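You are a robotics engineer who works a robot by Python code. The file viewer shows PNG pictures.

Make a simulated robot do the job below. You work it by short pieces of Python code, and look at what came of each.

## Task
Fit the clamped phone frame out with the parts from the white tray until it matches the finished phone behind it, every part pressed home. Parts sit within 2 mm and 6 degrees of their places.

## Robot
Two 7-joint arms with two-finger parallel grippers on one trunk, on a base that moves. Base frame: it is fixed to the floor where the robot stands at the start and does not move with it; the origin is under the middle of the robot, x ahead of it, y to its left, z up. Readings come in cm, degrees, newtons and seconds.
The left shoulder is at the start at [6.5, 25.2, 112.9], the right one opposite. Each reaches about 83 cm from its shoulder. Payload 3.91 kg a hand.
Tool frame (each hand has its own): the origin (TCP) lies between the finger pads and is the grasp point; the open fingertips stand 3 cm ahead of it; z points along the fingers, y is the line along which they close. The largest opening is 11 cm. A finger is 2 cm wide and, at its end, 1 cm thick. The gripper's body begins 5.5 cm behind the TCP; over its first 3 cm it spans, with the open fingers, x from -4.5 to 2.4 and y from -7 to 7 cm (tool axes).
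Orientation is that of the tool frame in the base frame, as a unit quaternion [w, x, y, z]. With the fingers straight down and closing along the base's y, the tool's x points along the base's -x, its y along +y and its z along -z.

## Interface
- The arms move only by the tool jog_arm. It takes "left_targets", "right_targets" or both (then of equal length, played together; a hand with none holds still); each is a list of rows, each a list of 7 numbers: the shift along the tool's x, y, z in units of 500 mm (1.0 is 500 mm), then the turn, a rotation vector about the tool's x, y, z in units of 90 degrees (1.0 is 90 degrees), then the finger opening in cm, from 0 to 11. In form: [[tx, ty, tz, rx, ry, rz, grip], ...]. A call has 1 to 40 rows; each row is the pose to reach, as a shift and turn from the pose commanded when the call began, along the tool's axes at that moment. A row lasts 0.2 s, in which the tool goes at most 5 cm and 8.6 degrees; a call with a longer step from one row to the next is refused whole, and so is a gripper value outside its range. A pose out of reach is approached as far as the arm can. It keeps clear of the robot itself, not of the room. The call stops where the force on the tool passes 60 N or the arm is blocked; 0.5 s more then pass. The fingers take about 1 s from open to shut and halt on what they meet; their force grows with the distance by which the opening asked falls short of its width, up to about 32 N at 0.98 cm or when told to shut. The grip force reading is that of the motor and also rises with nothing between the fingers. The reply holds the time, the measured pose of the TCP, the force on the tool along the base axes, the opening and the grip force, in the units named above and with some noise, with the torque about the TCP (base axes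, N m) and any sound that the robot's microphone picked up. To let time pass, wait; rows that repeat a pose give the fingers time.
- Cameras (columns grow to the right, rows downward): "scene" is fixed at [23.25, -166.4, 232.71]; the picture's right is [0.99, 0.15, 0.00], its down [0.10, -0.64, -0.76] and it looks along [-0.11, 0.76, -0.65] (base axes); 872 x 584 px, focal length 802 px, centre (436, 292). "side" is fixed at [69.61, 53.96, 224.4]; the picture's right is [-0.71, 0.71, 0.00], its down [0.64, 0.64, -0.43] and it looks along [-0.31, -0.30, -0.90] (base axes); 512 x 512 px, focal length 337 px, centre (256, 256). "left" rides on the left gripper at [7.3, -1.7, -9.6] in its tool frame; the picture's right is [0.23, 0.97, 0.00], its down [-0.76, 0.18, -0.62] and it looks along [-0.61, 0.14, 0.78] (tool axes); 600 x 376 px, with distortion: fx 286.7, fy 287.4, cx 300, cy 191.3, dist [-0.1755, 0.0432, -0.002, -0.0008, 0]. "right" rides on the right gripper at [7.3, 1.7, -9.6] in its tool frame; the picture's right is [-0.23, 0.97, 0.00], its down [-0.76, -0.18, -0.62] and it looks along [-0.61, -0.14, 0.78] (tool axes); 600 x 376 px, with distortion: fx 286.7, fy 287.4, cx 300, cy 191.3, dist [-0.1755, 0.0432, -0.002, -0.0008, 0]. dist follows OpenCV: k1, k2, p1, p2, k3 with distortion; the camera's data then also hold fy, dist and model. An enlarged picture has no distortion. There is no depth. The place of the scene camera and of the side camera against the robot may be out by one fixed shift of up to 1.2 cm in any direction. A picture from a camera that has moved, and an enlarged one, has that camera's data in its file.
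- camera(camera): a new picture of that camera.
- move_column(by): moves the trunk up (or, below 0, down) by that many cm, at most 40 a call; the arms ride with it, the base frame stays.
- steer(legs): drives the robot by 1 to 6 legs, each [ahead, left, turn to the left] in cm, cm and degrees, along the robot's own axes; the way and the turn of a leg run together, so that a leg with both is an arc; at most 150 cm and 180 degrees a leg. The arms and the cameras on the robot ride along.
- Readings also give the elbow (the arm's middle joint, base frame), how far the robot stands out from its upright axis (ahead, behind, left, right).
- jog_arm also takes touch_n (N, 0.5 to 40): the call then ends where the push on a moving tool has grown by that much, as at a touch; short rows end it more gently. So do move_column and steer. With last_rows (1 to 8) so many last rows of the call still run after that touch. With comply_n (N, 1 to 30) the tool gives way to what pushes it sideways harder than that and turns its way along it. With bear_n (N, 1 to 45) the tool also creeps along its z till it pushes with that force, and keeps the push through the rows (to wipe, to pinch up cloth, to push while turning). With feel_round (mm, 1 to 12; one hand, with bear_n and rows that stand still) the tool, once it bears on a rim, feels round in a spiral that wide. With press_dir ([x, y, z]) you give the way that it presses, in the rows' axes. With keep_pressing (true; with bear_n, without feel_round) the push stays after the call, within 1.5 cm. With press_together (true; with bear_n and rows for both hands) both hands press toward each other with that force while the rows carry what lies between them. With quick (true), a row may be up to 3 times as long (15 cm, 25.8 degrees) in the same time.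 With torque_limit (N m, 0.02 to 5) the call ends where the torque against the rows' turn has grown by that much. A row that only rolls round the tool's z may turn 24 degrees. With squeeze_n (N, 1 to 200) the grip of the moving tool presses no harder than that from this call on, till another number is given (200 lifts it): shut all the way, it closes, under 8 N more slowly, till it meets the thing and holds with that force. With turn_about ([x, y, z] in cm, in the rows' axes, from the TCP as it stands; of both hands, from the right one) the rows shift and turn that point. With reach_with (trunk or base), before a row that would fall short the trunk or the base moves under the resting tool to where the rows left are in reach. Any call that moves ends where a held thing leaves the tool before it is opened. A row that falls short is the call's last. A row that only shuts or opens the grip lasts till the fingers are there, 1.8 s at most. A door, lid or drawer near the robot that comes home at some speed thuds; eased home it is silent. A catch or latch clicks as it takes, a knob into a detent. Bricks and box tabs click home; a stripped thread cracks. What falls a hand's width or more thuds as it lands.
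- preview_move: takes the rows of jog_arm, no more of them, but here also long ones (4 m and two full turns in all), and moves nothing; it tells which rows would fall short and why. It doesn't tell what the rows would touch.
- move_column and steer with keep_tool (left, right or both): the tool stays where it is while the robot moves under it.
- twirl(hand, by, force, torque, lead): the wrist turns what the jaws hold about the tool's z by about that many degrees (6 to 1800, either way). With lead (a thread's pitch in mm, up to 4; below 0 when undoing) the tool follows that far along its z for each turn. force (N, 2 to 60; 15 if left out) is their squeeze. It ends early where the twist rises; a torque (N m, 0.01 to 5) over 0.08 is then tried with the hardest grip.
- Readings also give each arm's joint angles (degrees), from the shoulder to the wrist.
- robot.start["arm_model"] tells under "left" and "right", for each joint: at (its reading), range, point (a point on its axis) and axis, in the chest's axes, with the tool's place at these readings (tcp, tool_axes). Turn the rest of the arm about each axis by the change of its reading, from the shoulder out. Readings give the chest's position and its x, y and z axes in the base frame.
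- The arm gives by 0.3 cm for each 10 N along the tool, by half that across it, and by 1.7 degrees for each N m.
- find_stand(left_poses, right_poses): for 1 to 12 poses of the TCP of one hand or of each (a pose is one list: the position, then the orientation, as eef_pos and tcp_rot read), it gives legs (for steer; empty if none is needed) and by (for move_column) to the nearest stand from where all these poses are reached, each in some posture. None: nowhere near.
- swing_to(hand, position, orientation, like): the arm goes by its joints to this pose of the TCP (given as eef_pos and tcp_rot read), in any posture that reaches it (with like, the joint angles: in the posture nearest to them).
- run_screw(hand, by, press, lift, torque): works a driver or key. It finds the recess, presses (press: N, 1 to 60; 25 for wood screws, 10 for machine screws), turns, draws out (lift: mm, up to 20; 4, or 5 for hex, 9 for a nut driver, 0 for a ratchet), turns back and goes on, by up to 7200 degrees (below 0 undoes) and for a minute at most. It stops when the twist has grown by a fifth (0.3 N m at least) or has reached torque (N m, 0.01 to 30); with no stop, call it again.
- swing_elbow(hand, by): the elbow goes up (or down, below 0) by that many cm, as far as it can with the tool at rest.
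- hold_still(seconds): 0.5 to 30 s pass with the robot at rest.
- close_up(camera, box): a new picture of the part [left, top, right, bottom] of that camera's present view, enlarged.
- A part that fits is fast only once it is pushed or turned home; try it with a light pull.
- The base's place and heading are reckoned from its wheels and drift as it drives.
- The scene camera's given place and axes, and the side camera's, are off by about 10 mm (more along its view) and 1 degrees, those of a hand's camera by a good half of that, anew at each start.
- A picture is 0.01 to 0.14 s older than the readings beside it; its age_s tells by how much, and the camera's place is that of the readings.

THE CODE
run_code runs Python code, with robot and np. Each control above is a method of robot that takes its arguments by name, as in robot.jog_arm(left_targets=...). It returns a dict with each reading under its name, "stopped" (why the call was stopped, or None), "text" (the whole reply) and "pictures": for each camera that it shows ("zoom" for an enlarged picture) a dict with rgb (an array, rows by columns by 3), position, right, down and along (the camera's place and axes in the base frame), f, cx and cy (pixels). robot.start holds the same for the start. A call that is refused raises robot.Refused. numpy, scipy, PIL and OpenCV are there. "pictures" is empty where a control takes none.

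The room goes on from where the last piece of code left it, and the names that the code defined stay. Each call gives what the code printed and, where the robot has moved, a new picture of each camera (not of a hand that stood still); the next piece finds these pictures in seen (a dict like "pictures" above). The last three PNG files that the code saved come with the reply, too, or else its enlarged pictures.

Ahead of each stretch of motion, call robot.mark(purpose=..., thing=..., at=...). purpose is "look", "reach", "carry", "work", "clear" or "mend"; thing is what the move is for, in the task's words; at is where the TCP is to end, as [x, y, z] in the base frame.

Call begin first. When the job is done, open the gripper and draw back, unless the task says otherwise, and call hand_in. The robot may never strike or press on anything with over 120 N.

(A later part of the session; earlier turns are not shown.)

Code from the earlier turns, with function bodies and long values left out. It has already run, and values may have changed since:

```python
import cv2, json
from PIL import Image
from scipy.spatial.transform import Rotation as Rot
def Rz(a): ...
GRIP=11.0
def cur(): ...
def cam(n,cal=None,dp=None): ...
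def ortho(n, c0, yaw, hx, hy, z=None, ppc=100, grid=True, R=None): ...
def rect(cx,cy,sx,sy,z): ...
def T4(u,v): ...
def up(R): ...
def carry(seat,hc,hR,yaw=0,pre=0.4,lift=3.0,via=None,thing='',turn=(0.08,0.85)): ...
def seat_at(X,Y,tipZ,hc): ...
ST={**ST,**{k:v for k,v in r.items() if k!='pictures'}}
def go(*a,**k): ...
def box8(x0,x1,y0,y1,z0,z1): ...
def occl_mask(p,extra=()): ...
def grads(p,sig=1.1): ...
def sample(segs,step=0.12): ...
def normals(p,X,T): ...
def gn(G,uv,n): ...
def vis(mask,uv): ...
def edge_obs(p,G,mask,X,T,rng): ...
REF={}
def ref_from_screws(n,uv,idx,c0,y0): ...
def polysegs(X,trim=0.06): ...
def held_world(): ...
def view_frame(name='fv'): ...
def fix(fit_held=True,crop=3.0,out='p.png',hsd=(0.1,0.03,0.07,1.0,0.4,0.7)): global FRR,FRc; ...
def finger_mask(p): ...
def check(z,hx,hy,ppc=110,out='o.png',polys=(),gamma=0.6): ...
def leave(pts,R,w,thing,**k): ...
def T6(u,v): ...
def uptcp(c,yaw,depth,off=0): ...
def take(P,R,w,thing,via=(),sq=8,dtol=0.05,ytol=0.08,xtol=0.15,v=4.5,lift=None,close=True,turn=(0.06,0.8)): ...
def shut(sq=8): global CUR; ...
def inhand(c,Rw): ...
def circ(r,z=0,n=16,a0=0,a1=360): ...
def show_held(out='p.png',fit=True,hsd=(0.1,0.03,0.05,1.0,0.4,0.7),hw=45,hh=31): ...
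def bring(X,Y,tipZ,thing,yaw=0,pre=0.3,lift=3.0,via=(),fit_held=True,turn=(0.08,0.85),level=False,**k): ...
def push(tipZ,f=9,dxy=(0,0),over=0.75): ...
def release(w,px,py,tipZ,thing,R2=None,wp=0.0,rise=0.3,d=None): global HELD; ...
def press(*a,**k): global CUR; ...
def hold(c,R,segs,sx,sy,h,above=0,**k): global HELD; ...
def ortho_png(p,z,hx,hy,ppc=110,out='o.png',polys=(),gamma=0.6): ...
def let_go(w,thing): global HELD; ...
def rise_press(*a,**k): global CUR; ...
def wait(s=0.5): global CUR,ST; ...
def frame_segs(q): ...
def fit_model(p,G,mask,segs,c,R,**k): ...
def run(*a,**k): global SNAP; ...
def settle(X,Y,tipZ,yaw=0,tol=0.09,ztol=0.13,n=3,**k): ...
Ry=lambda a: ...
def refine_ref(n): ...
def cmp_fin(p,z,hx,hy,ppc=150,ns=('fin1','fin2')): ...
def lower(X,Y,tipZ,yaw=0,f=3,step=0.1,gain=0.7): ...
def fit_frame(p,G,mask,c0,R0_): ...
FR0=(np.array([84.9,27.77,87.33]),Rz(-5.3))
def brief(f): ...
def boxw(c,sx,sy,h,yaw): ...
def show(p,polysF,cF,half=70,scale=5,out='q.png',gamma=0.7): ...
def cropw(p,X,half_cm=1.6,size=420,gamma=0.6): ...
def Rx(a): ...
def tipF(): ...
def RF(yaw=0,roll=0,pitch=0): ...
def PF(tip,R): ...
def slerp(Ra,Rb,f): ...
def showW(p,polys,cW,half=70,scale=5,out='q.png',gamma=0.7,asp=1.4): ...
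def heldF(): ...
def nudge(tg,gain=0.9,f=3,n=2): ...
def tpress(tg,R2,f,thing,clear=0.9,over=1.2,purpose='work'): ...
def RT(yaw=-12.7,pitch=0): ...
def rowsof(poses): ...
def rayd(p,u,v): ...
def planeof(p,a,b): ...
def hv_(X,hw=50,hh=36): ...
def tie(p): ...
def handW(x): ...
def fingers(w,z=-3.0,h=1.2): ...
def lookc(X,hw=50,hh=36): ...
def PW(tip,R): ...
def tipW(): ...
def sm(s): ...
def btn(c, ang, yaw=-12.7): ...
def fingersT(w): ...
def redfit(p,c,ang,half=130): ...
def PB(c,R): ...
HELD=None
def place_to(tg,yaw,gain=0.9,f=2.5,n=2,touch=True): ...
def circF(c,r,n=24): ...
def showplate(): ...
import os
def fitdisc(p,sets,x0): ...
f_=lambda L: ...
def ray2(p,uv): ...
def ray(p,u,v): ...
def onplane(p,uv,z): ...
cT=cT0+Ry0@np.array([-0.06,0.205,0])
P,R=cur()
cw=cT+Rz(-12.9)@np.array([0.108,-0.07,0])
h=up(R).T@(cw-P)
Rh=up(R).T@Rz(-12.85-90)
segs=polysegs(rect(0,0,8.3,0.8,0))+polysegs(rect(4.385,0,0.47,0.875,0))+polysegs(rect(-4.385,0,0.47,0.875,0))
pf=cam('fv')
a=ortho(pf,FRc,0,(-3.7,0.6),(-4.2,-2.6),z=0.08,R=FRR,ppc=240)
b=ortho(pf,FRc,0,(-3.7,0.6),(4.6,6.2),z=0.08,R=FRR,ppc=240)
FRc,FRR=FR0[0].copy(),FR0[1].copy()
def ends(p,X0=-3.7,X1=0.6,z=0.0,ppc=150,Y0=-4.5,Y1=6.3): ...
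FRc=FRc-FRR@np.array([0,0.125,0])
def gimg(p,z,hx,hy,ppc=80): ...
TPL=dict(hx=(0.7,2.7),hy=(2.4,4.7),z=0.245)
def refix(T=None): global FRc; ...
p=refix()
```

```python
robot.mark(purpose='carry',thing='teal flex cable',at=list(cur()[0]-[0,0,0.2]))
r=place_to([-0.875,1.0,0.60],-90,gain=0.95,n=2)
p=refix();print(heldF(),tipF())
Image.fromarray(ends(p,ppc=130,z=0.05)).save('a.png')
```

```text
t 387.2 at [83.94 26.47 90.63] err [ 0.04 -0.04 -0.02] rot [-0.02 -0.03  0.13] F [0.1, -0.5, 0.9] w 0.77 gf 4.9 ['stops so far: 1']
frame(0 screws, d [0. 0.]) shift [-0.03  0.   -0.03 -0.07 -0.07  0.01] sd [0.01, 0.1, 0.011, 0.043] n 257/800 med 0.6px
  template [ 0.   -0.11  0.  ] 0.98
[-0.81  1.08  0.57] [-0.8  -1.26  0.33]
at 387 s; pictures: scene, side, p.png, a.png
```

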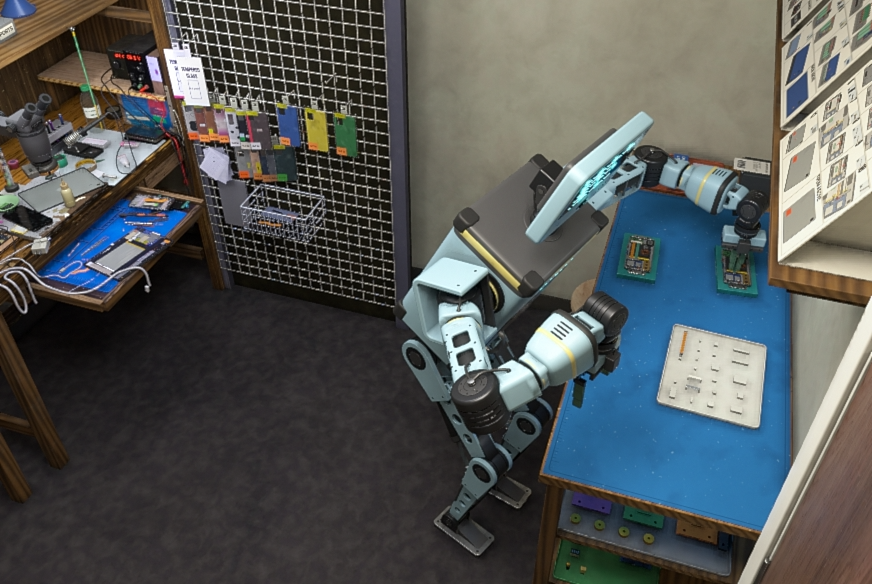

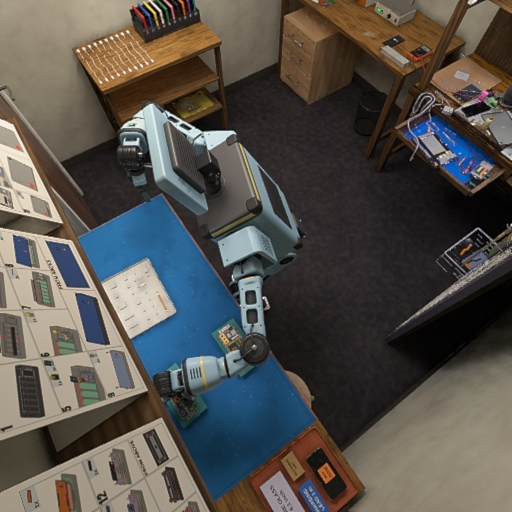

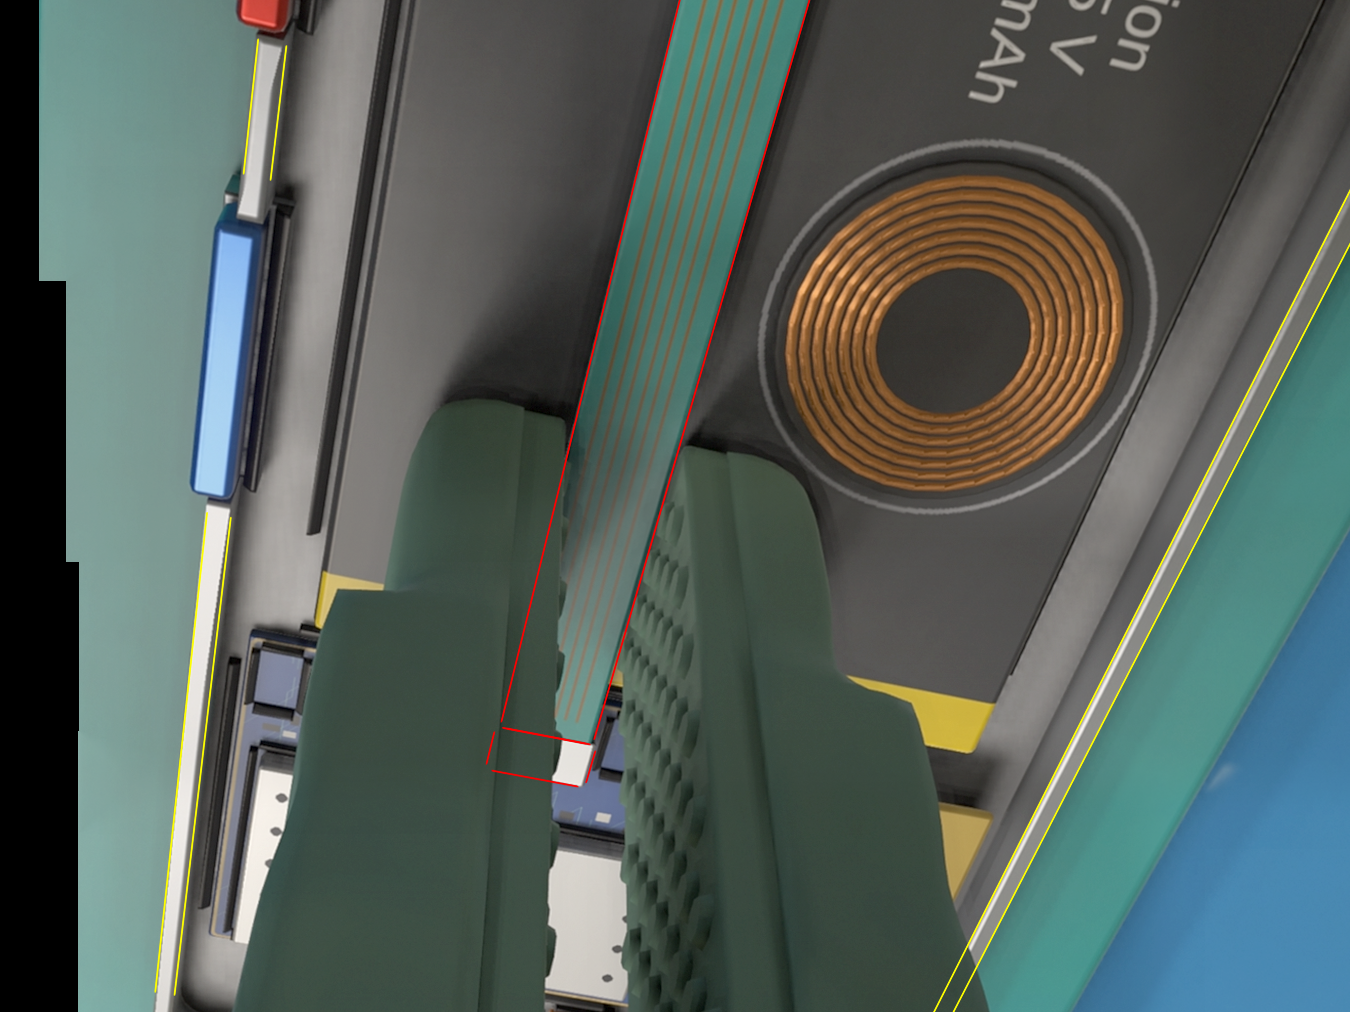

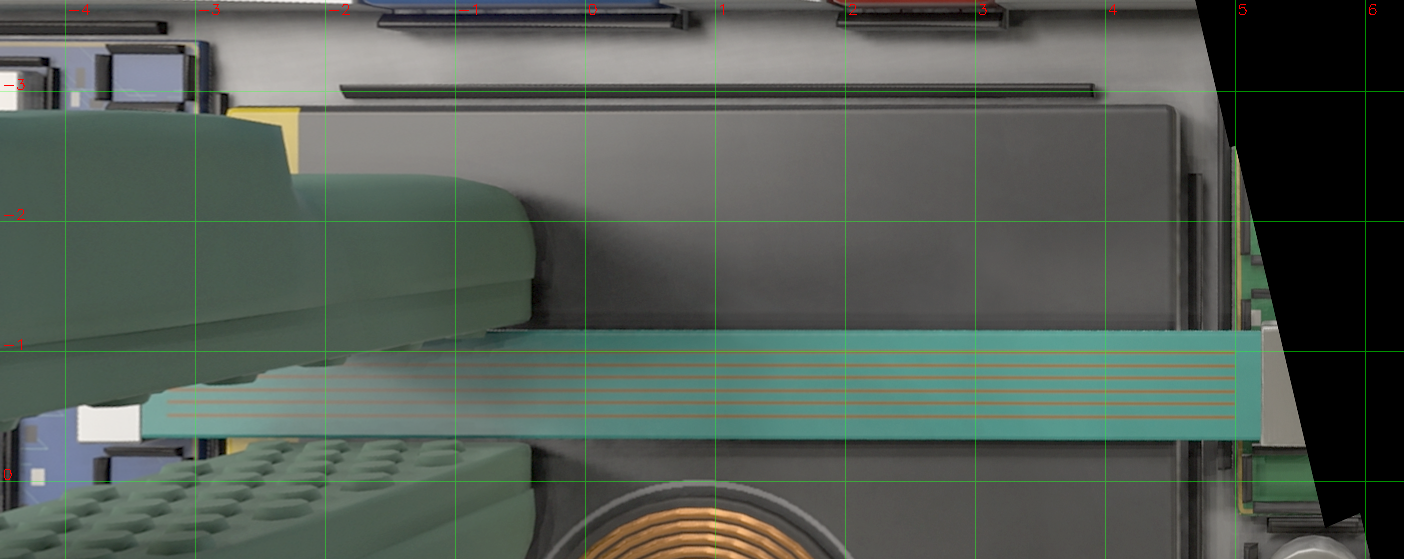

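```python
r=place_to([-0.875,1.0,0.57],-90,gain=0.9,n=2)
p=refix();print(heldF(),tipF())
Image.fromarray(ends(p,ppc=130,z=0.05)).save('a.png');os.remove('p.png')
```

```text
t 387.8 at [83.94 26.47 90.64] err [0.07 0.07 0.  ] rot [-0.    0.    0.11] F [-0.4, 0.2, 1.0] w 0.77 gf 5.1 ['stops so far: 1']
frame(0 screws, d [0. 0.]) shift [-0.03  0.   -0.03 -0.07 -0.07  0.  ] sd [0.01, 0.1, 0.011, 0.043] n 256/800 med 0.5px
  template [ 0.   -0.11  0.  ] 0.99
[-0.81  1.08  0.57] [-0.8  -1.26  0.33]
at 388 s; pictures: scene, side, a.png
```

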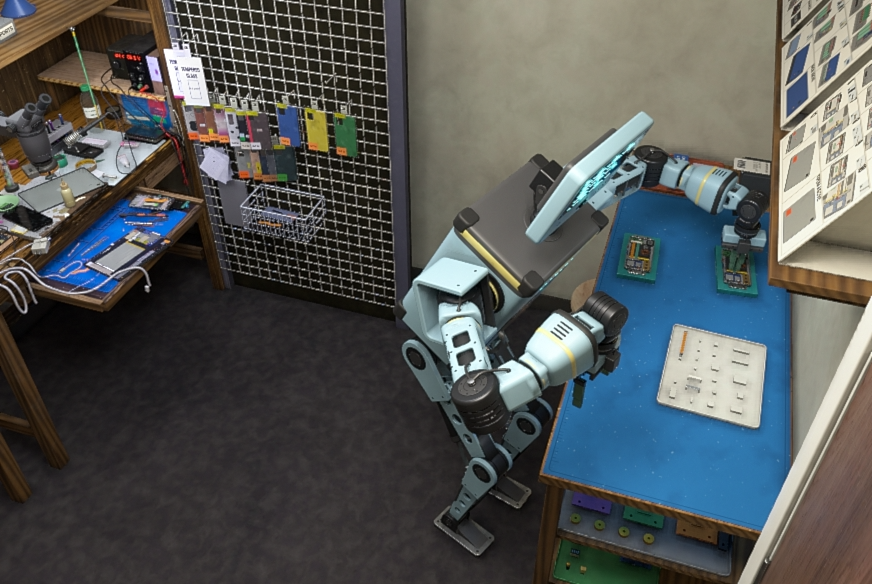

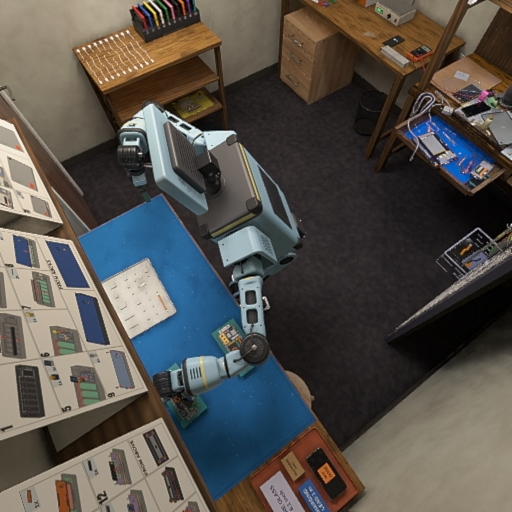

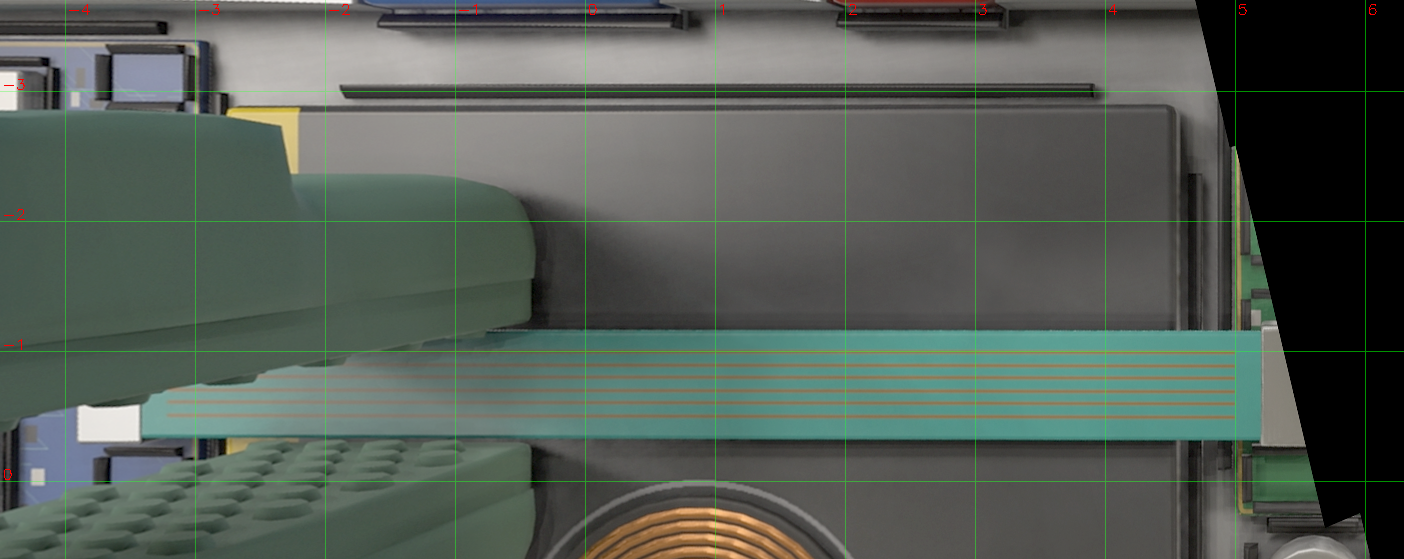

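```python
r=place_to([-0.875,1.0,0.60],-90,gain=0.9,n=2)
p=refix();print(heldF(),tipF())
Image.fromarray(ends(p,ppc=130,z=0.05)).save('a.png');os.remove('p.png')
```

```text
t 388.4 at [83.92 26.38 90.64] err [ 0.06 -0.02 -0.03] rot [-0.   -0.06 -0.45] F [-0.9, 0.2, 0.7] w 0.77 gf 4.8 ['stops so far: 1']
frame(0 screws, d [0. 0.]) shift [ 0.07 -0.01 -0.02 -0.11 -0.06  0.  ] sd [0.01, 0.1, 0.011, 0.043] n 258/800 med 0.5px
  template [ 0.   -0.01  0.  ] 0.97
[-0.89  0.89  0.57] [-0.91 -1.45  0.33]
at 388 s; pictures: scene, side, a.png
```

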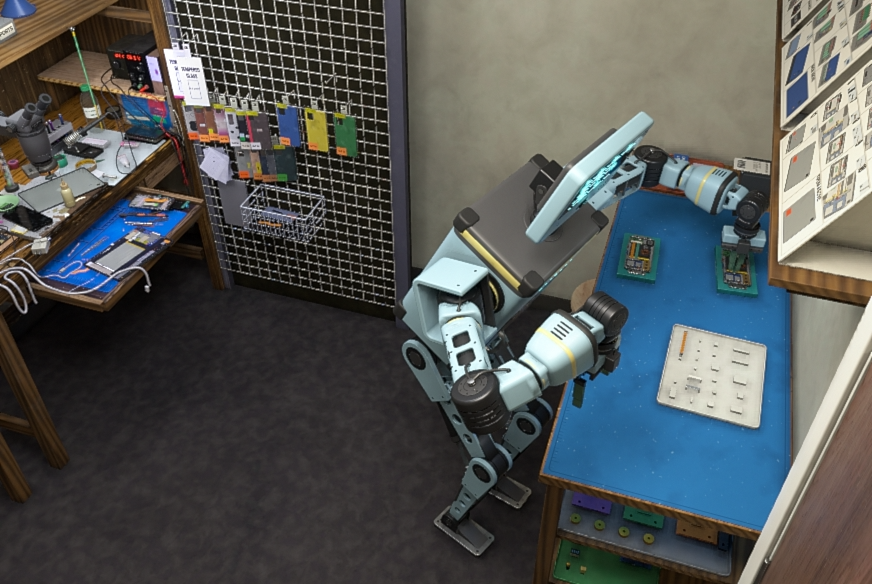

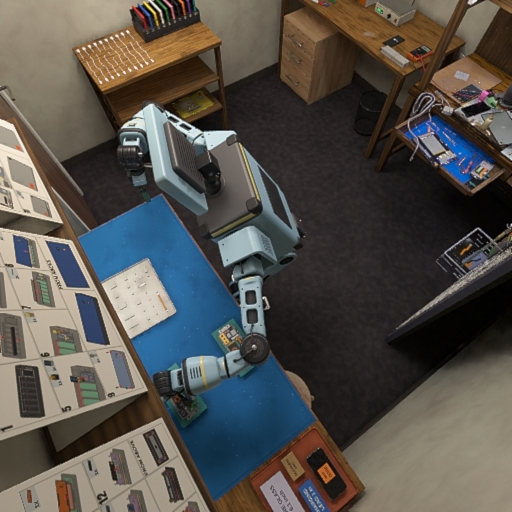

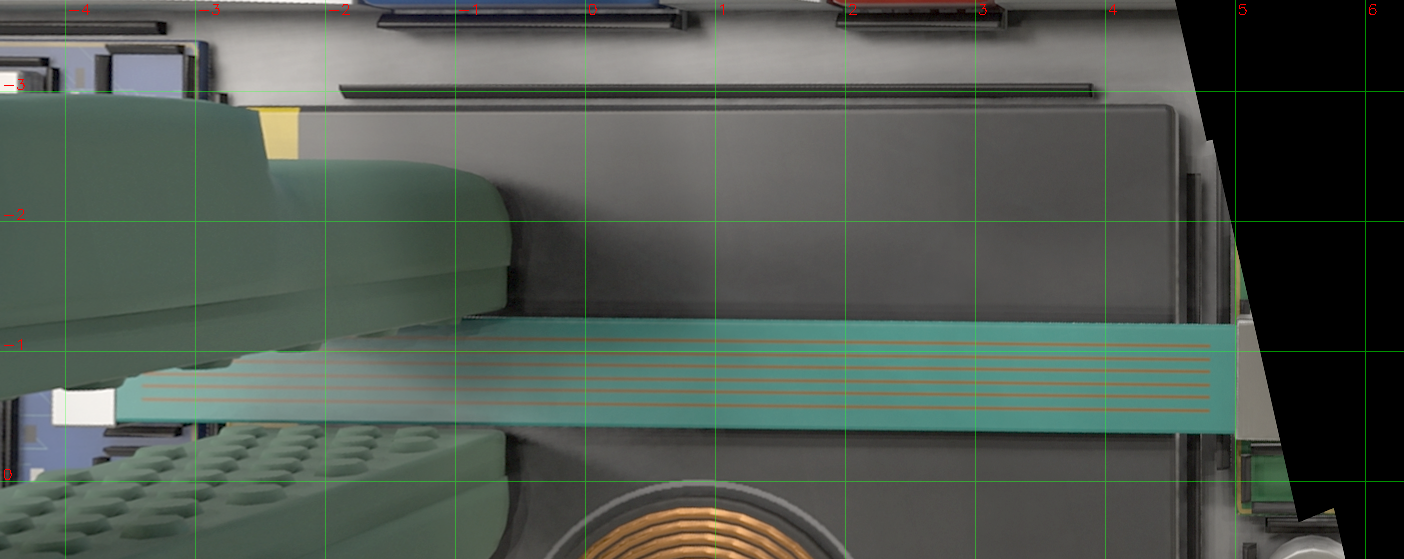

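```python
P,R=cur();R2=Rz(0.2)@R;d=FRR@np.array([0.02,0.10,0])
r=run([(P+d,R2,GRIP)])
p=refix();print(heldF(),tipF(),np.degrees(np.arctan2(*((FRR.T@up(cur()[1])@HELD['R'])[1::-1,0]))))
Image.fromarray(ends(p,ppc=130,z=0.05)).save('a.png');os.remove('p.png')
```

```text
t 388.8 at [83.91 26.6  90.67] err [-0.04  0.12  0.03] rot [ 0.01  0.01 -0.17] F [-0.9, 0.3, -0.3] w 0.77 gf 4.9 ['stops so far: 1']
frame(0 screws, d [0. 0.]) shift [ 0.09 -0.01 -0.03 -0.2  -0.16  0.03] sd [0.01, 0.1, 0.011, 0.04] n 265/800 med 0.7px
  template [-0.01  0.1   0.  ] 0.97
[-0.93  0.99  0.6 ] [-0.94 -1.34  0.36] -90.27576951508513
at 389 s; pictures: scene, side, a.png
```

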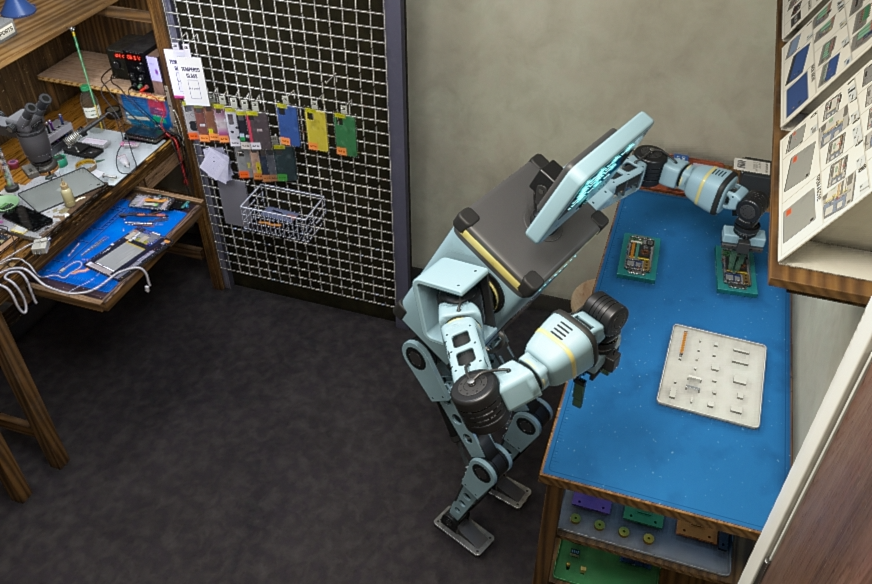

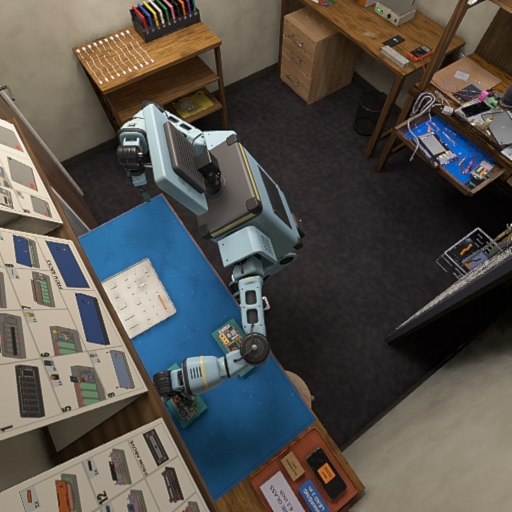

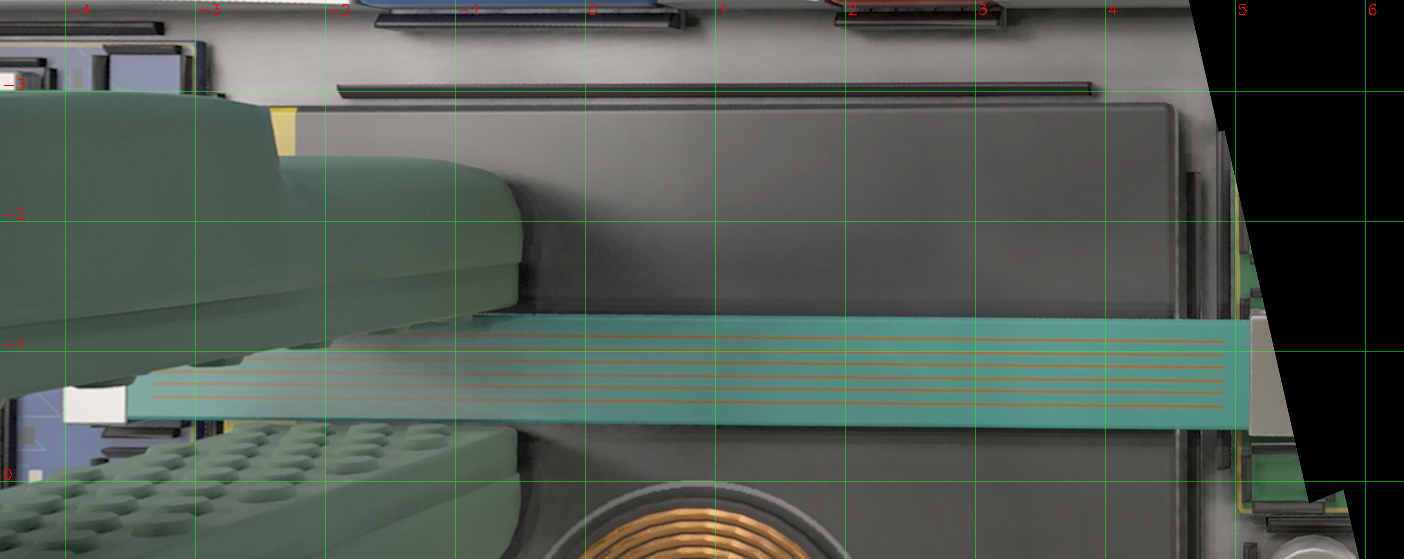

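```python
P,R=cur();R2=Rz(0.45)@R;d=FRR@np.array([0.06,0.0,-0.02])
r=run([(P+d,R2,GRIP)])
p=refix();print(heldF(),tipF(),np.degrees(np.arctan2(*((FRR.T@up(cur()[1])@HELD['R'])[1::-1,0]))))
Image.fromarray(ends(p,ppc=130,z=heldF()[2])).save('a.png');os.remove('p.png')
```

```text
t 389.5 at [83.89 26.59 90.66] err [-0.09 -0.01  0.01] rot [-0.37 -0.03  0.37] F [0.3, 0.7, 0.6] w 0.77 gf 4.6 ['stops so far: 1']
frame(0 screws, d [0. 0.]) shift [-0.01  0.   -0.03 -0.16 -0.16  0.04] sd [0.01, 0.1, 0.011, 0.043] n 269/800 med 0.8px
  template [-0.01 -0.05  0.  ] 0.98
[-0.89  1.11  0.58] [-0.87 -1.23  0.35] -89.49305923979999
at 389 s; pictures: scene, side, a.png
```

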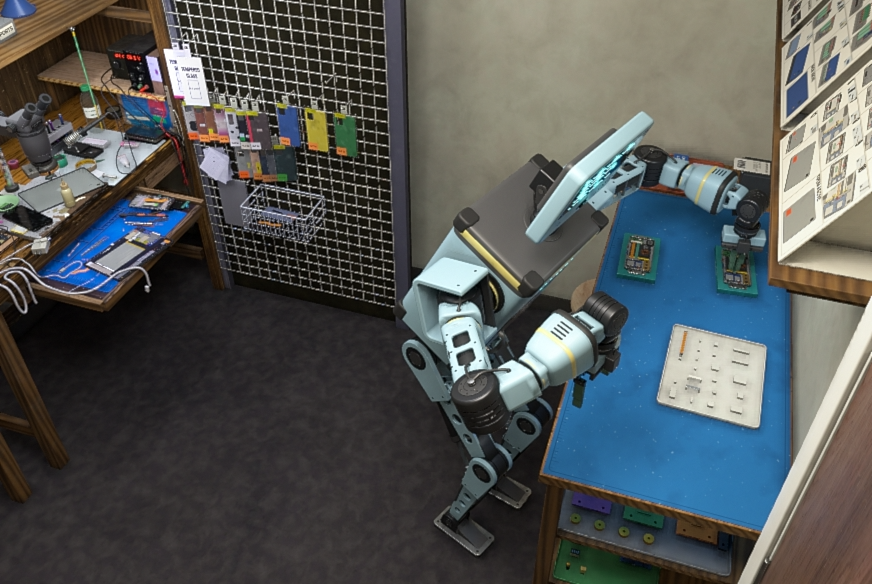

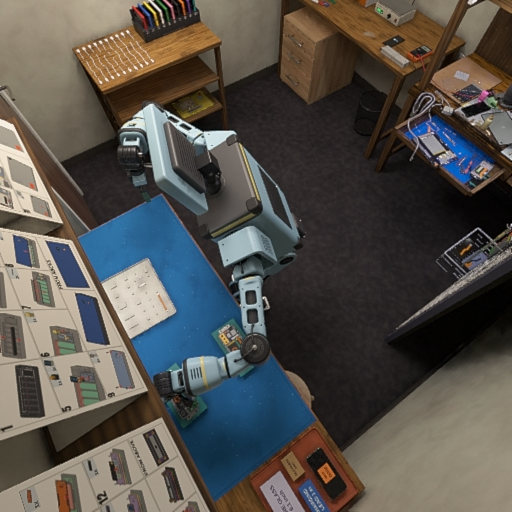

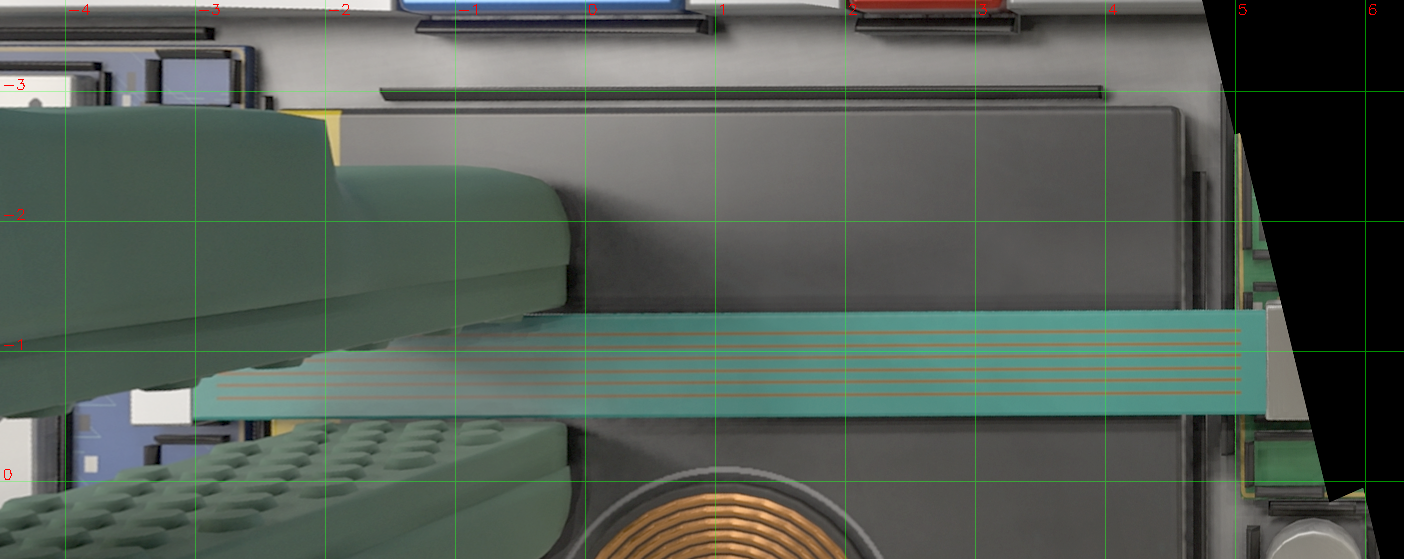

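```python
P,R=cur();d=FRR@np.array([0.0,-0.085,0.0])
r=run([(P+d,R,GRIP)])
p=refix();print(heldF(),tipF(),np.degrees(np.arctan2(*((FRR.T@up(cur()[1])@HELD['R'])[1::-1,0]))))
Image.fromarray(ends(p,ppc=130,z=heldF()[2])).save('a.png');os.remove('p.png')
```

```text
t 389.9 at [83.86 26.55 90.65] err [-0.02  0.05 -0.01] rot [ 0.02 -0.02  0.02] F [0.4, 2.2, 1.7] w 0.77 gf 4.6 ['stops so far: 1']
frame(0 screws, d [0. 0.]) shift [-0.01  0.   -0.03 -0.2  -0.18  0.03] sd [0.01, 0.1, 0.011, 0.044] n 265/800 med 0.8px
  template [ 0.   -0.04  0.  ] 0.97
[-0.92  1.06  0.58] [-0.9  -1.28  0.35] -89.43941674885146
at 390 s; pictures: scene, side, a.png
```

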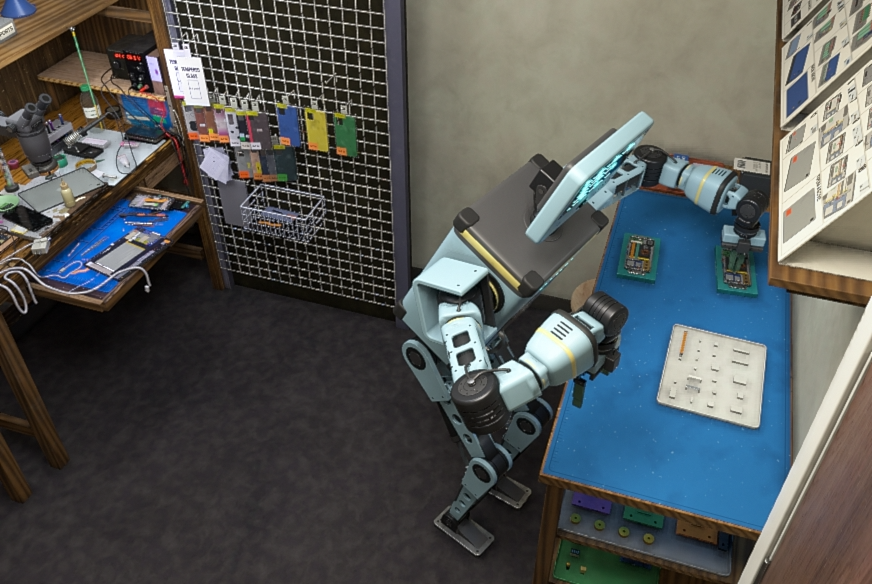

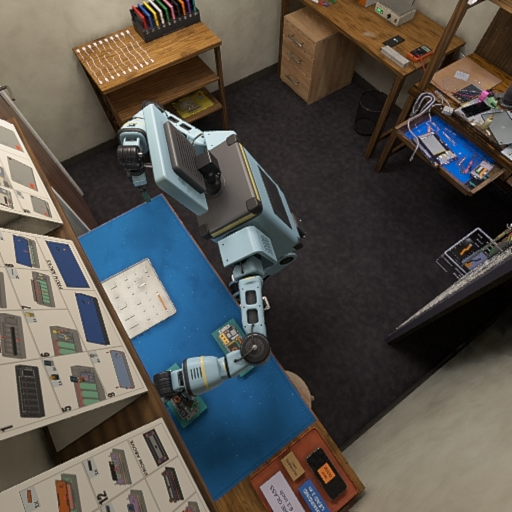

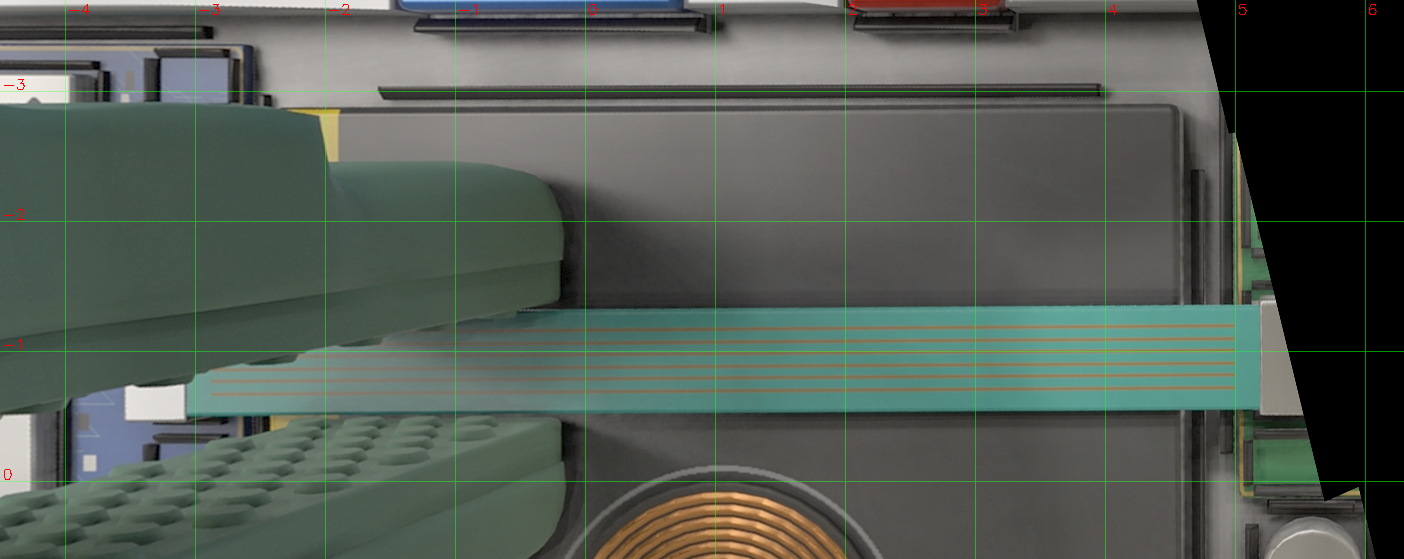

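```python
let_go(1.25,'teal flex cable')
p=refix();print(tipF())
Image.fromarray(np.vstack([ends(p,ppc=130,z=0.39),(255*(ortho(REF['fin2'][0],REF['fin2'][1],0,(-3.7,0.6),(-4.5,6.3),z=0.39,R=REF['fin2'][2],ppc=130)/255.)**0.6).astype(np.uint8)])).save('a.png');os.remove('p.png')
```

```text
t 390.5 at [83.89 26.55 90.62] err [ 0.03 -0.   -0.03] rot [ 0.19  0.01 -0.04] F [0.2, 1.6, 2.9] w 1.23 gf 0.0 ['stops so far: 1']
frame(0 screws, d [0. 0.]) shift [-0.03  0.   -0.03 -0.1  -0.11  0.01] sd [0.01, 0.1, 0.011, 0.047] n 204/800 med 0.5px
  template [-0.06  0.    0.  ] 0.99
[-0.8  -1.31  0.33]
at 391 s; pictures: scene, left, side, a.png
```

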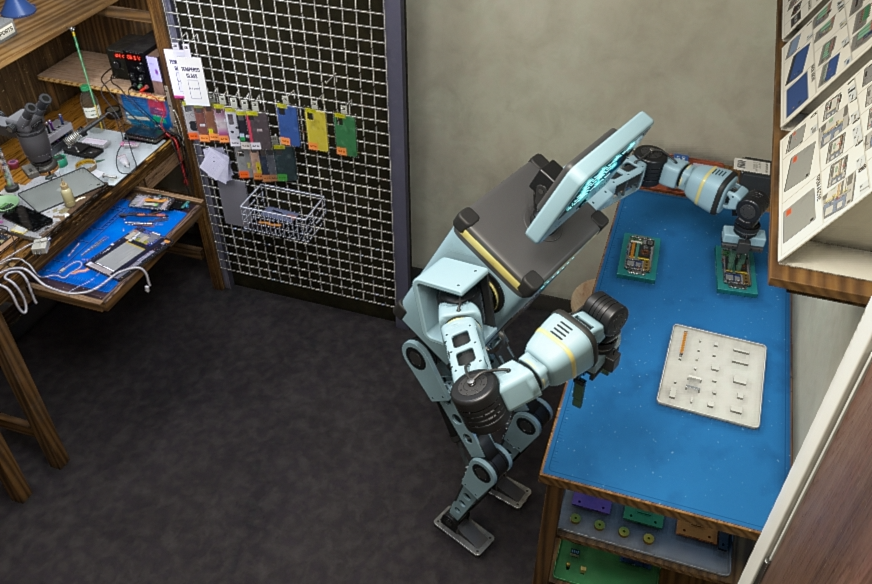

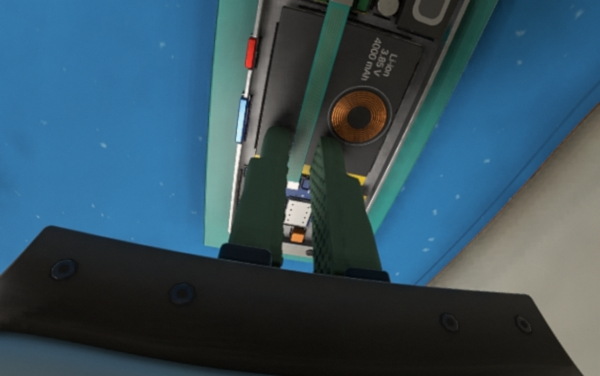

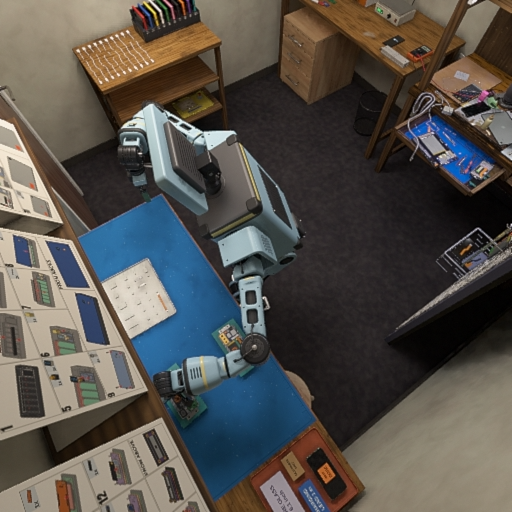

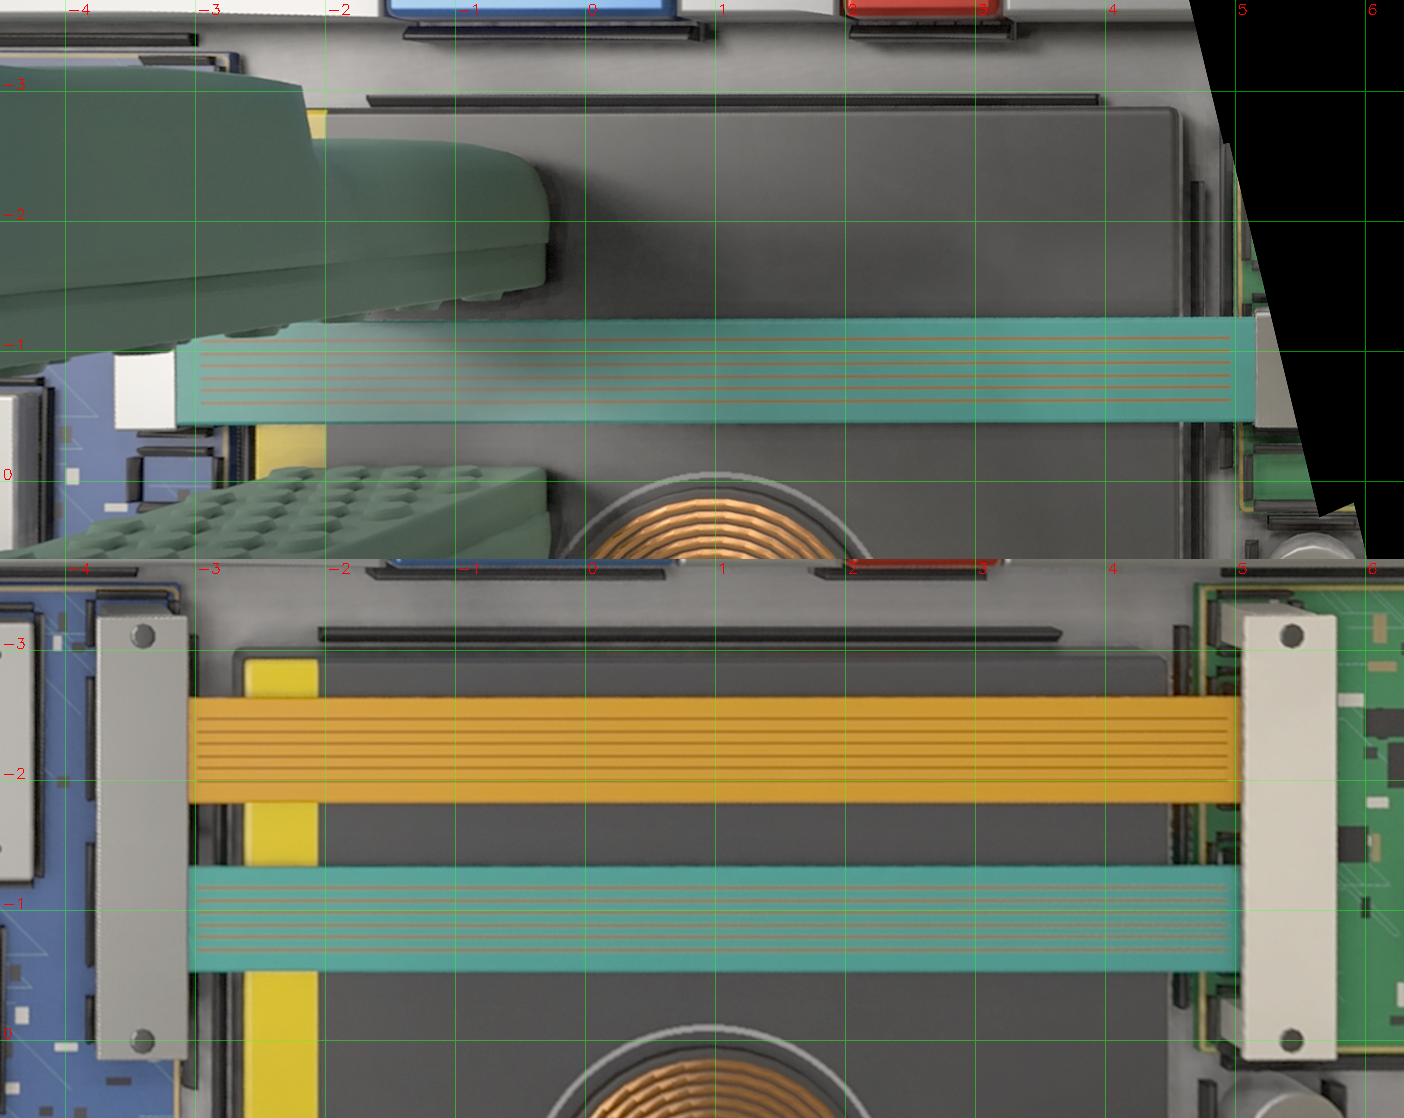

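```python
FRc=FRc+FRR@np.array([0.06,0,0])
P,R=cur();CUR=(P-[0,0,0.08],R)
ok=rise_press(-0.88,-3.2,0.39,'teal flex cable',f=10,clear=0.85)
print(ok,ST['left_wrist_force'])
```

```text
t 393.8 at [83.88 24.55 90.77] err [ 0.21 -0.12  1.01] rot [ 0.08  0.01 -0.02] F [-0.2, 0.7, 3.2] w 0.0 gf 24.9 ['heard: snap', 'stops so far: 1', 'stopped in row 14 (left hand): the force on the tool changed']
  tip at [-0.67 -3.29  0.46] SNAP
True [-0.2, 0.7, 3.2]
at 394 s; pictures: scene, left, side
```

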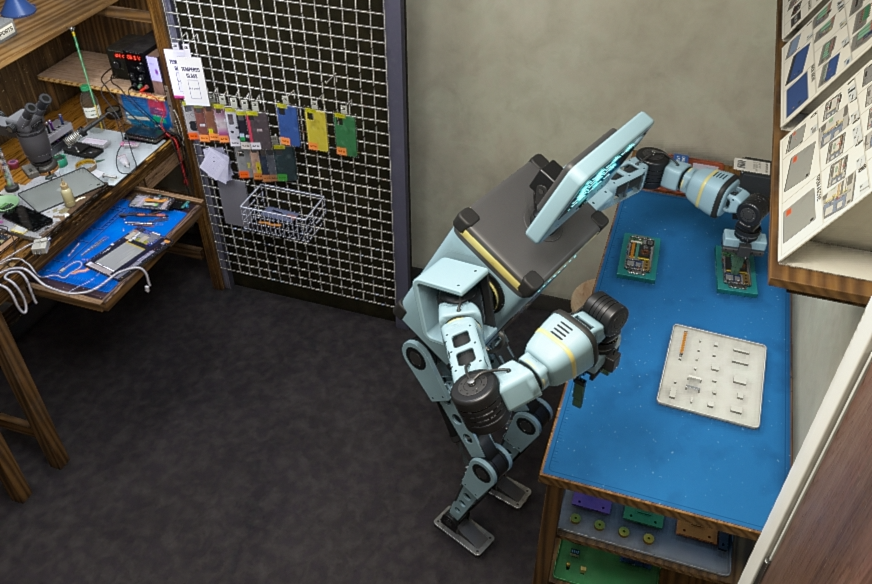

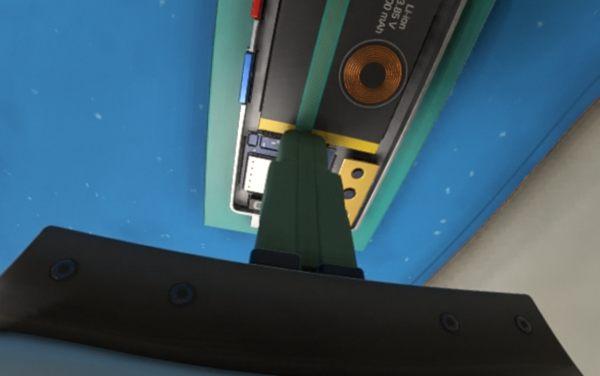

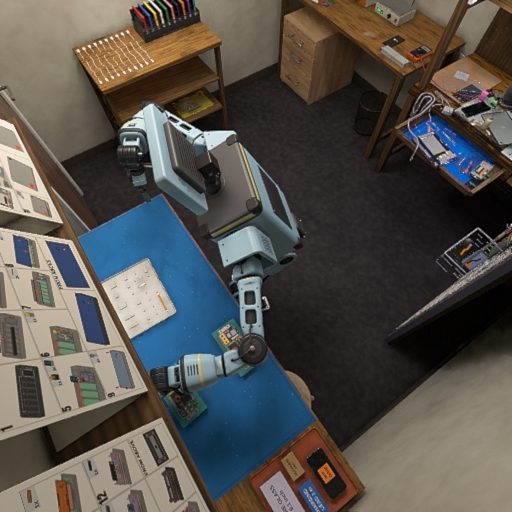

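```python
ok=tpress([-0.95,5.3,0.45],RF(-90),10,'teal flex cable',clear=0.6)
print(ok,ST['left_wrist_force'])
p=fix(crop=4);print(tipF())
```

```text
t 399.5 at [84.26 33.16 90.73] err [-0.15  0.01  1.06] rot [ 0.12 -0.23 -0.19] F [1.2, 0.1, 2.7] w 0.0 gf 24.7 ['stops so far: 1', 'stopped in row 14 (left hand): the force on the tool changed']
  tip [-1.09  5.3   0.44] no snap
False [1.2, 0.1, 2.7]
frame(2 screws, d [ 0.02 -0.09]) shift [ 0.02 -0.   -0.01  0.16  0.12 -0.13] sd [0.005, 0.003, 0.016, 0.034] n 342/800 med 0.7px
[-1.15  5.4   0.4 ]
at 399 s; pictures: scene, left, side, p.png
```

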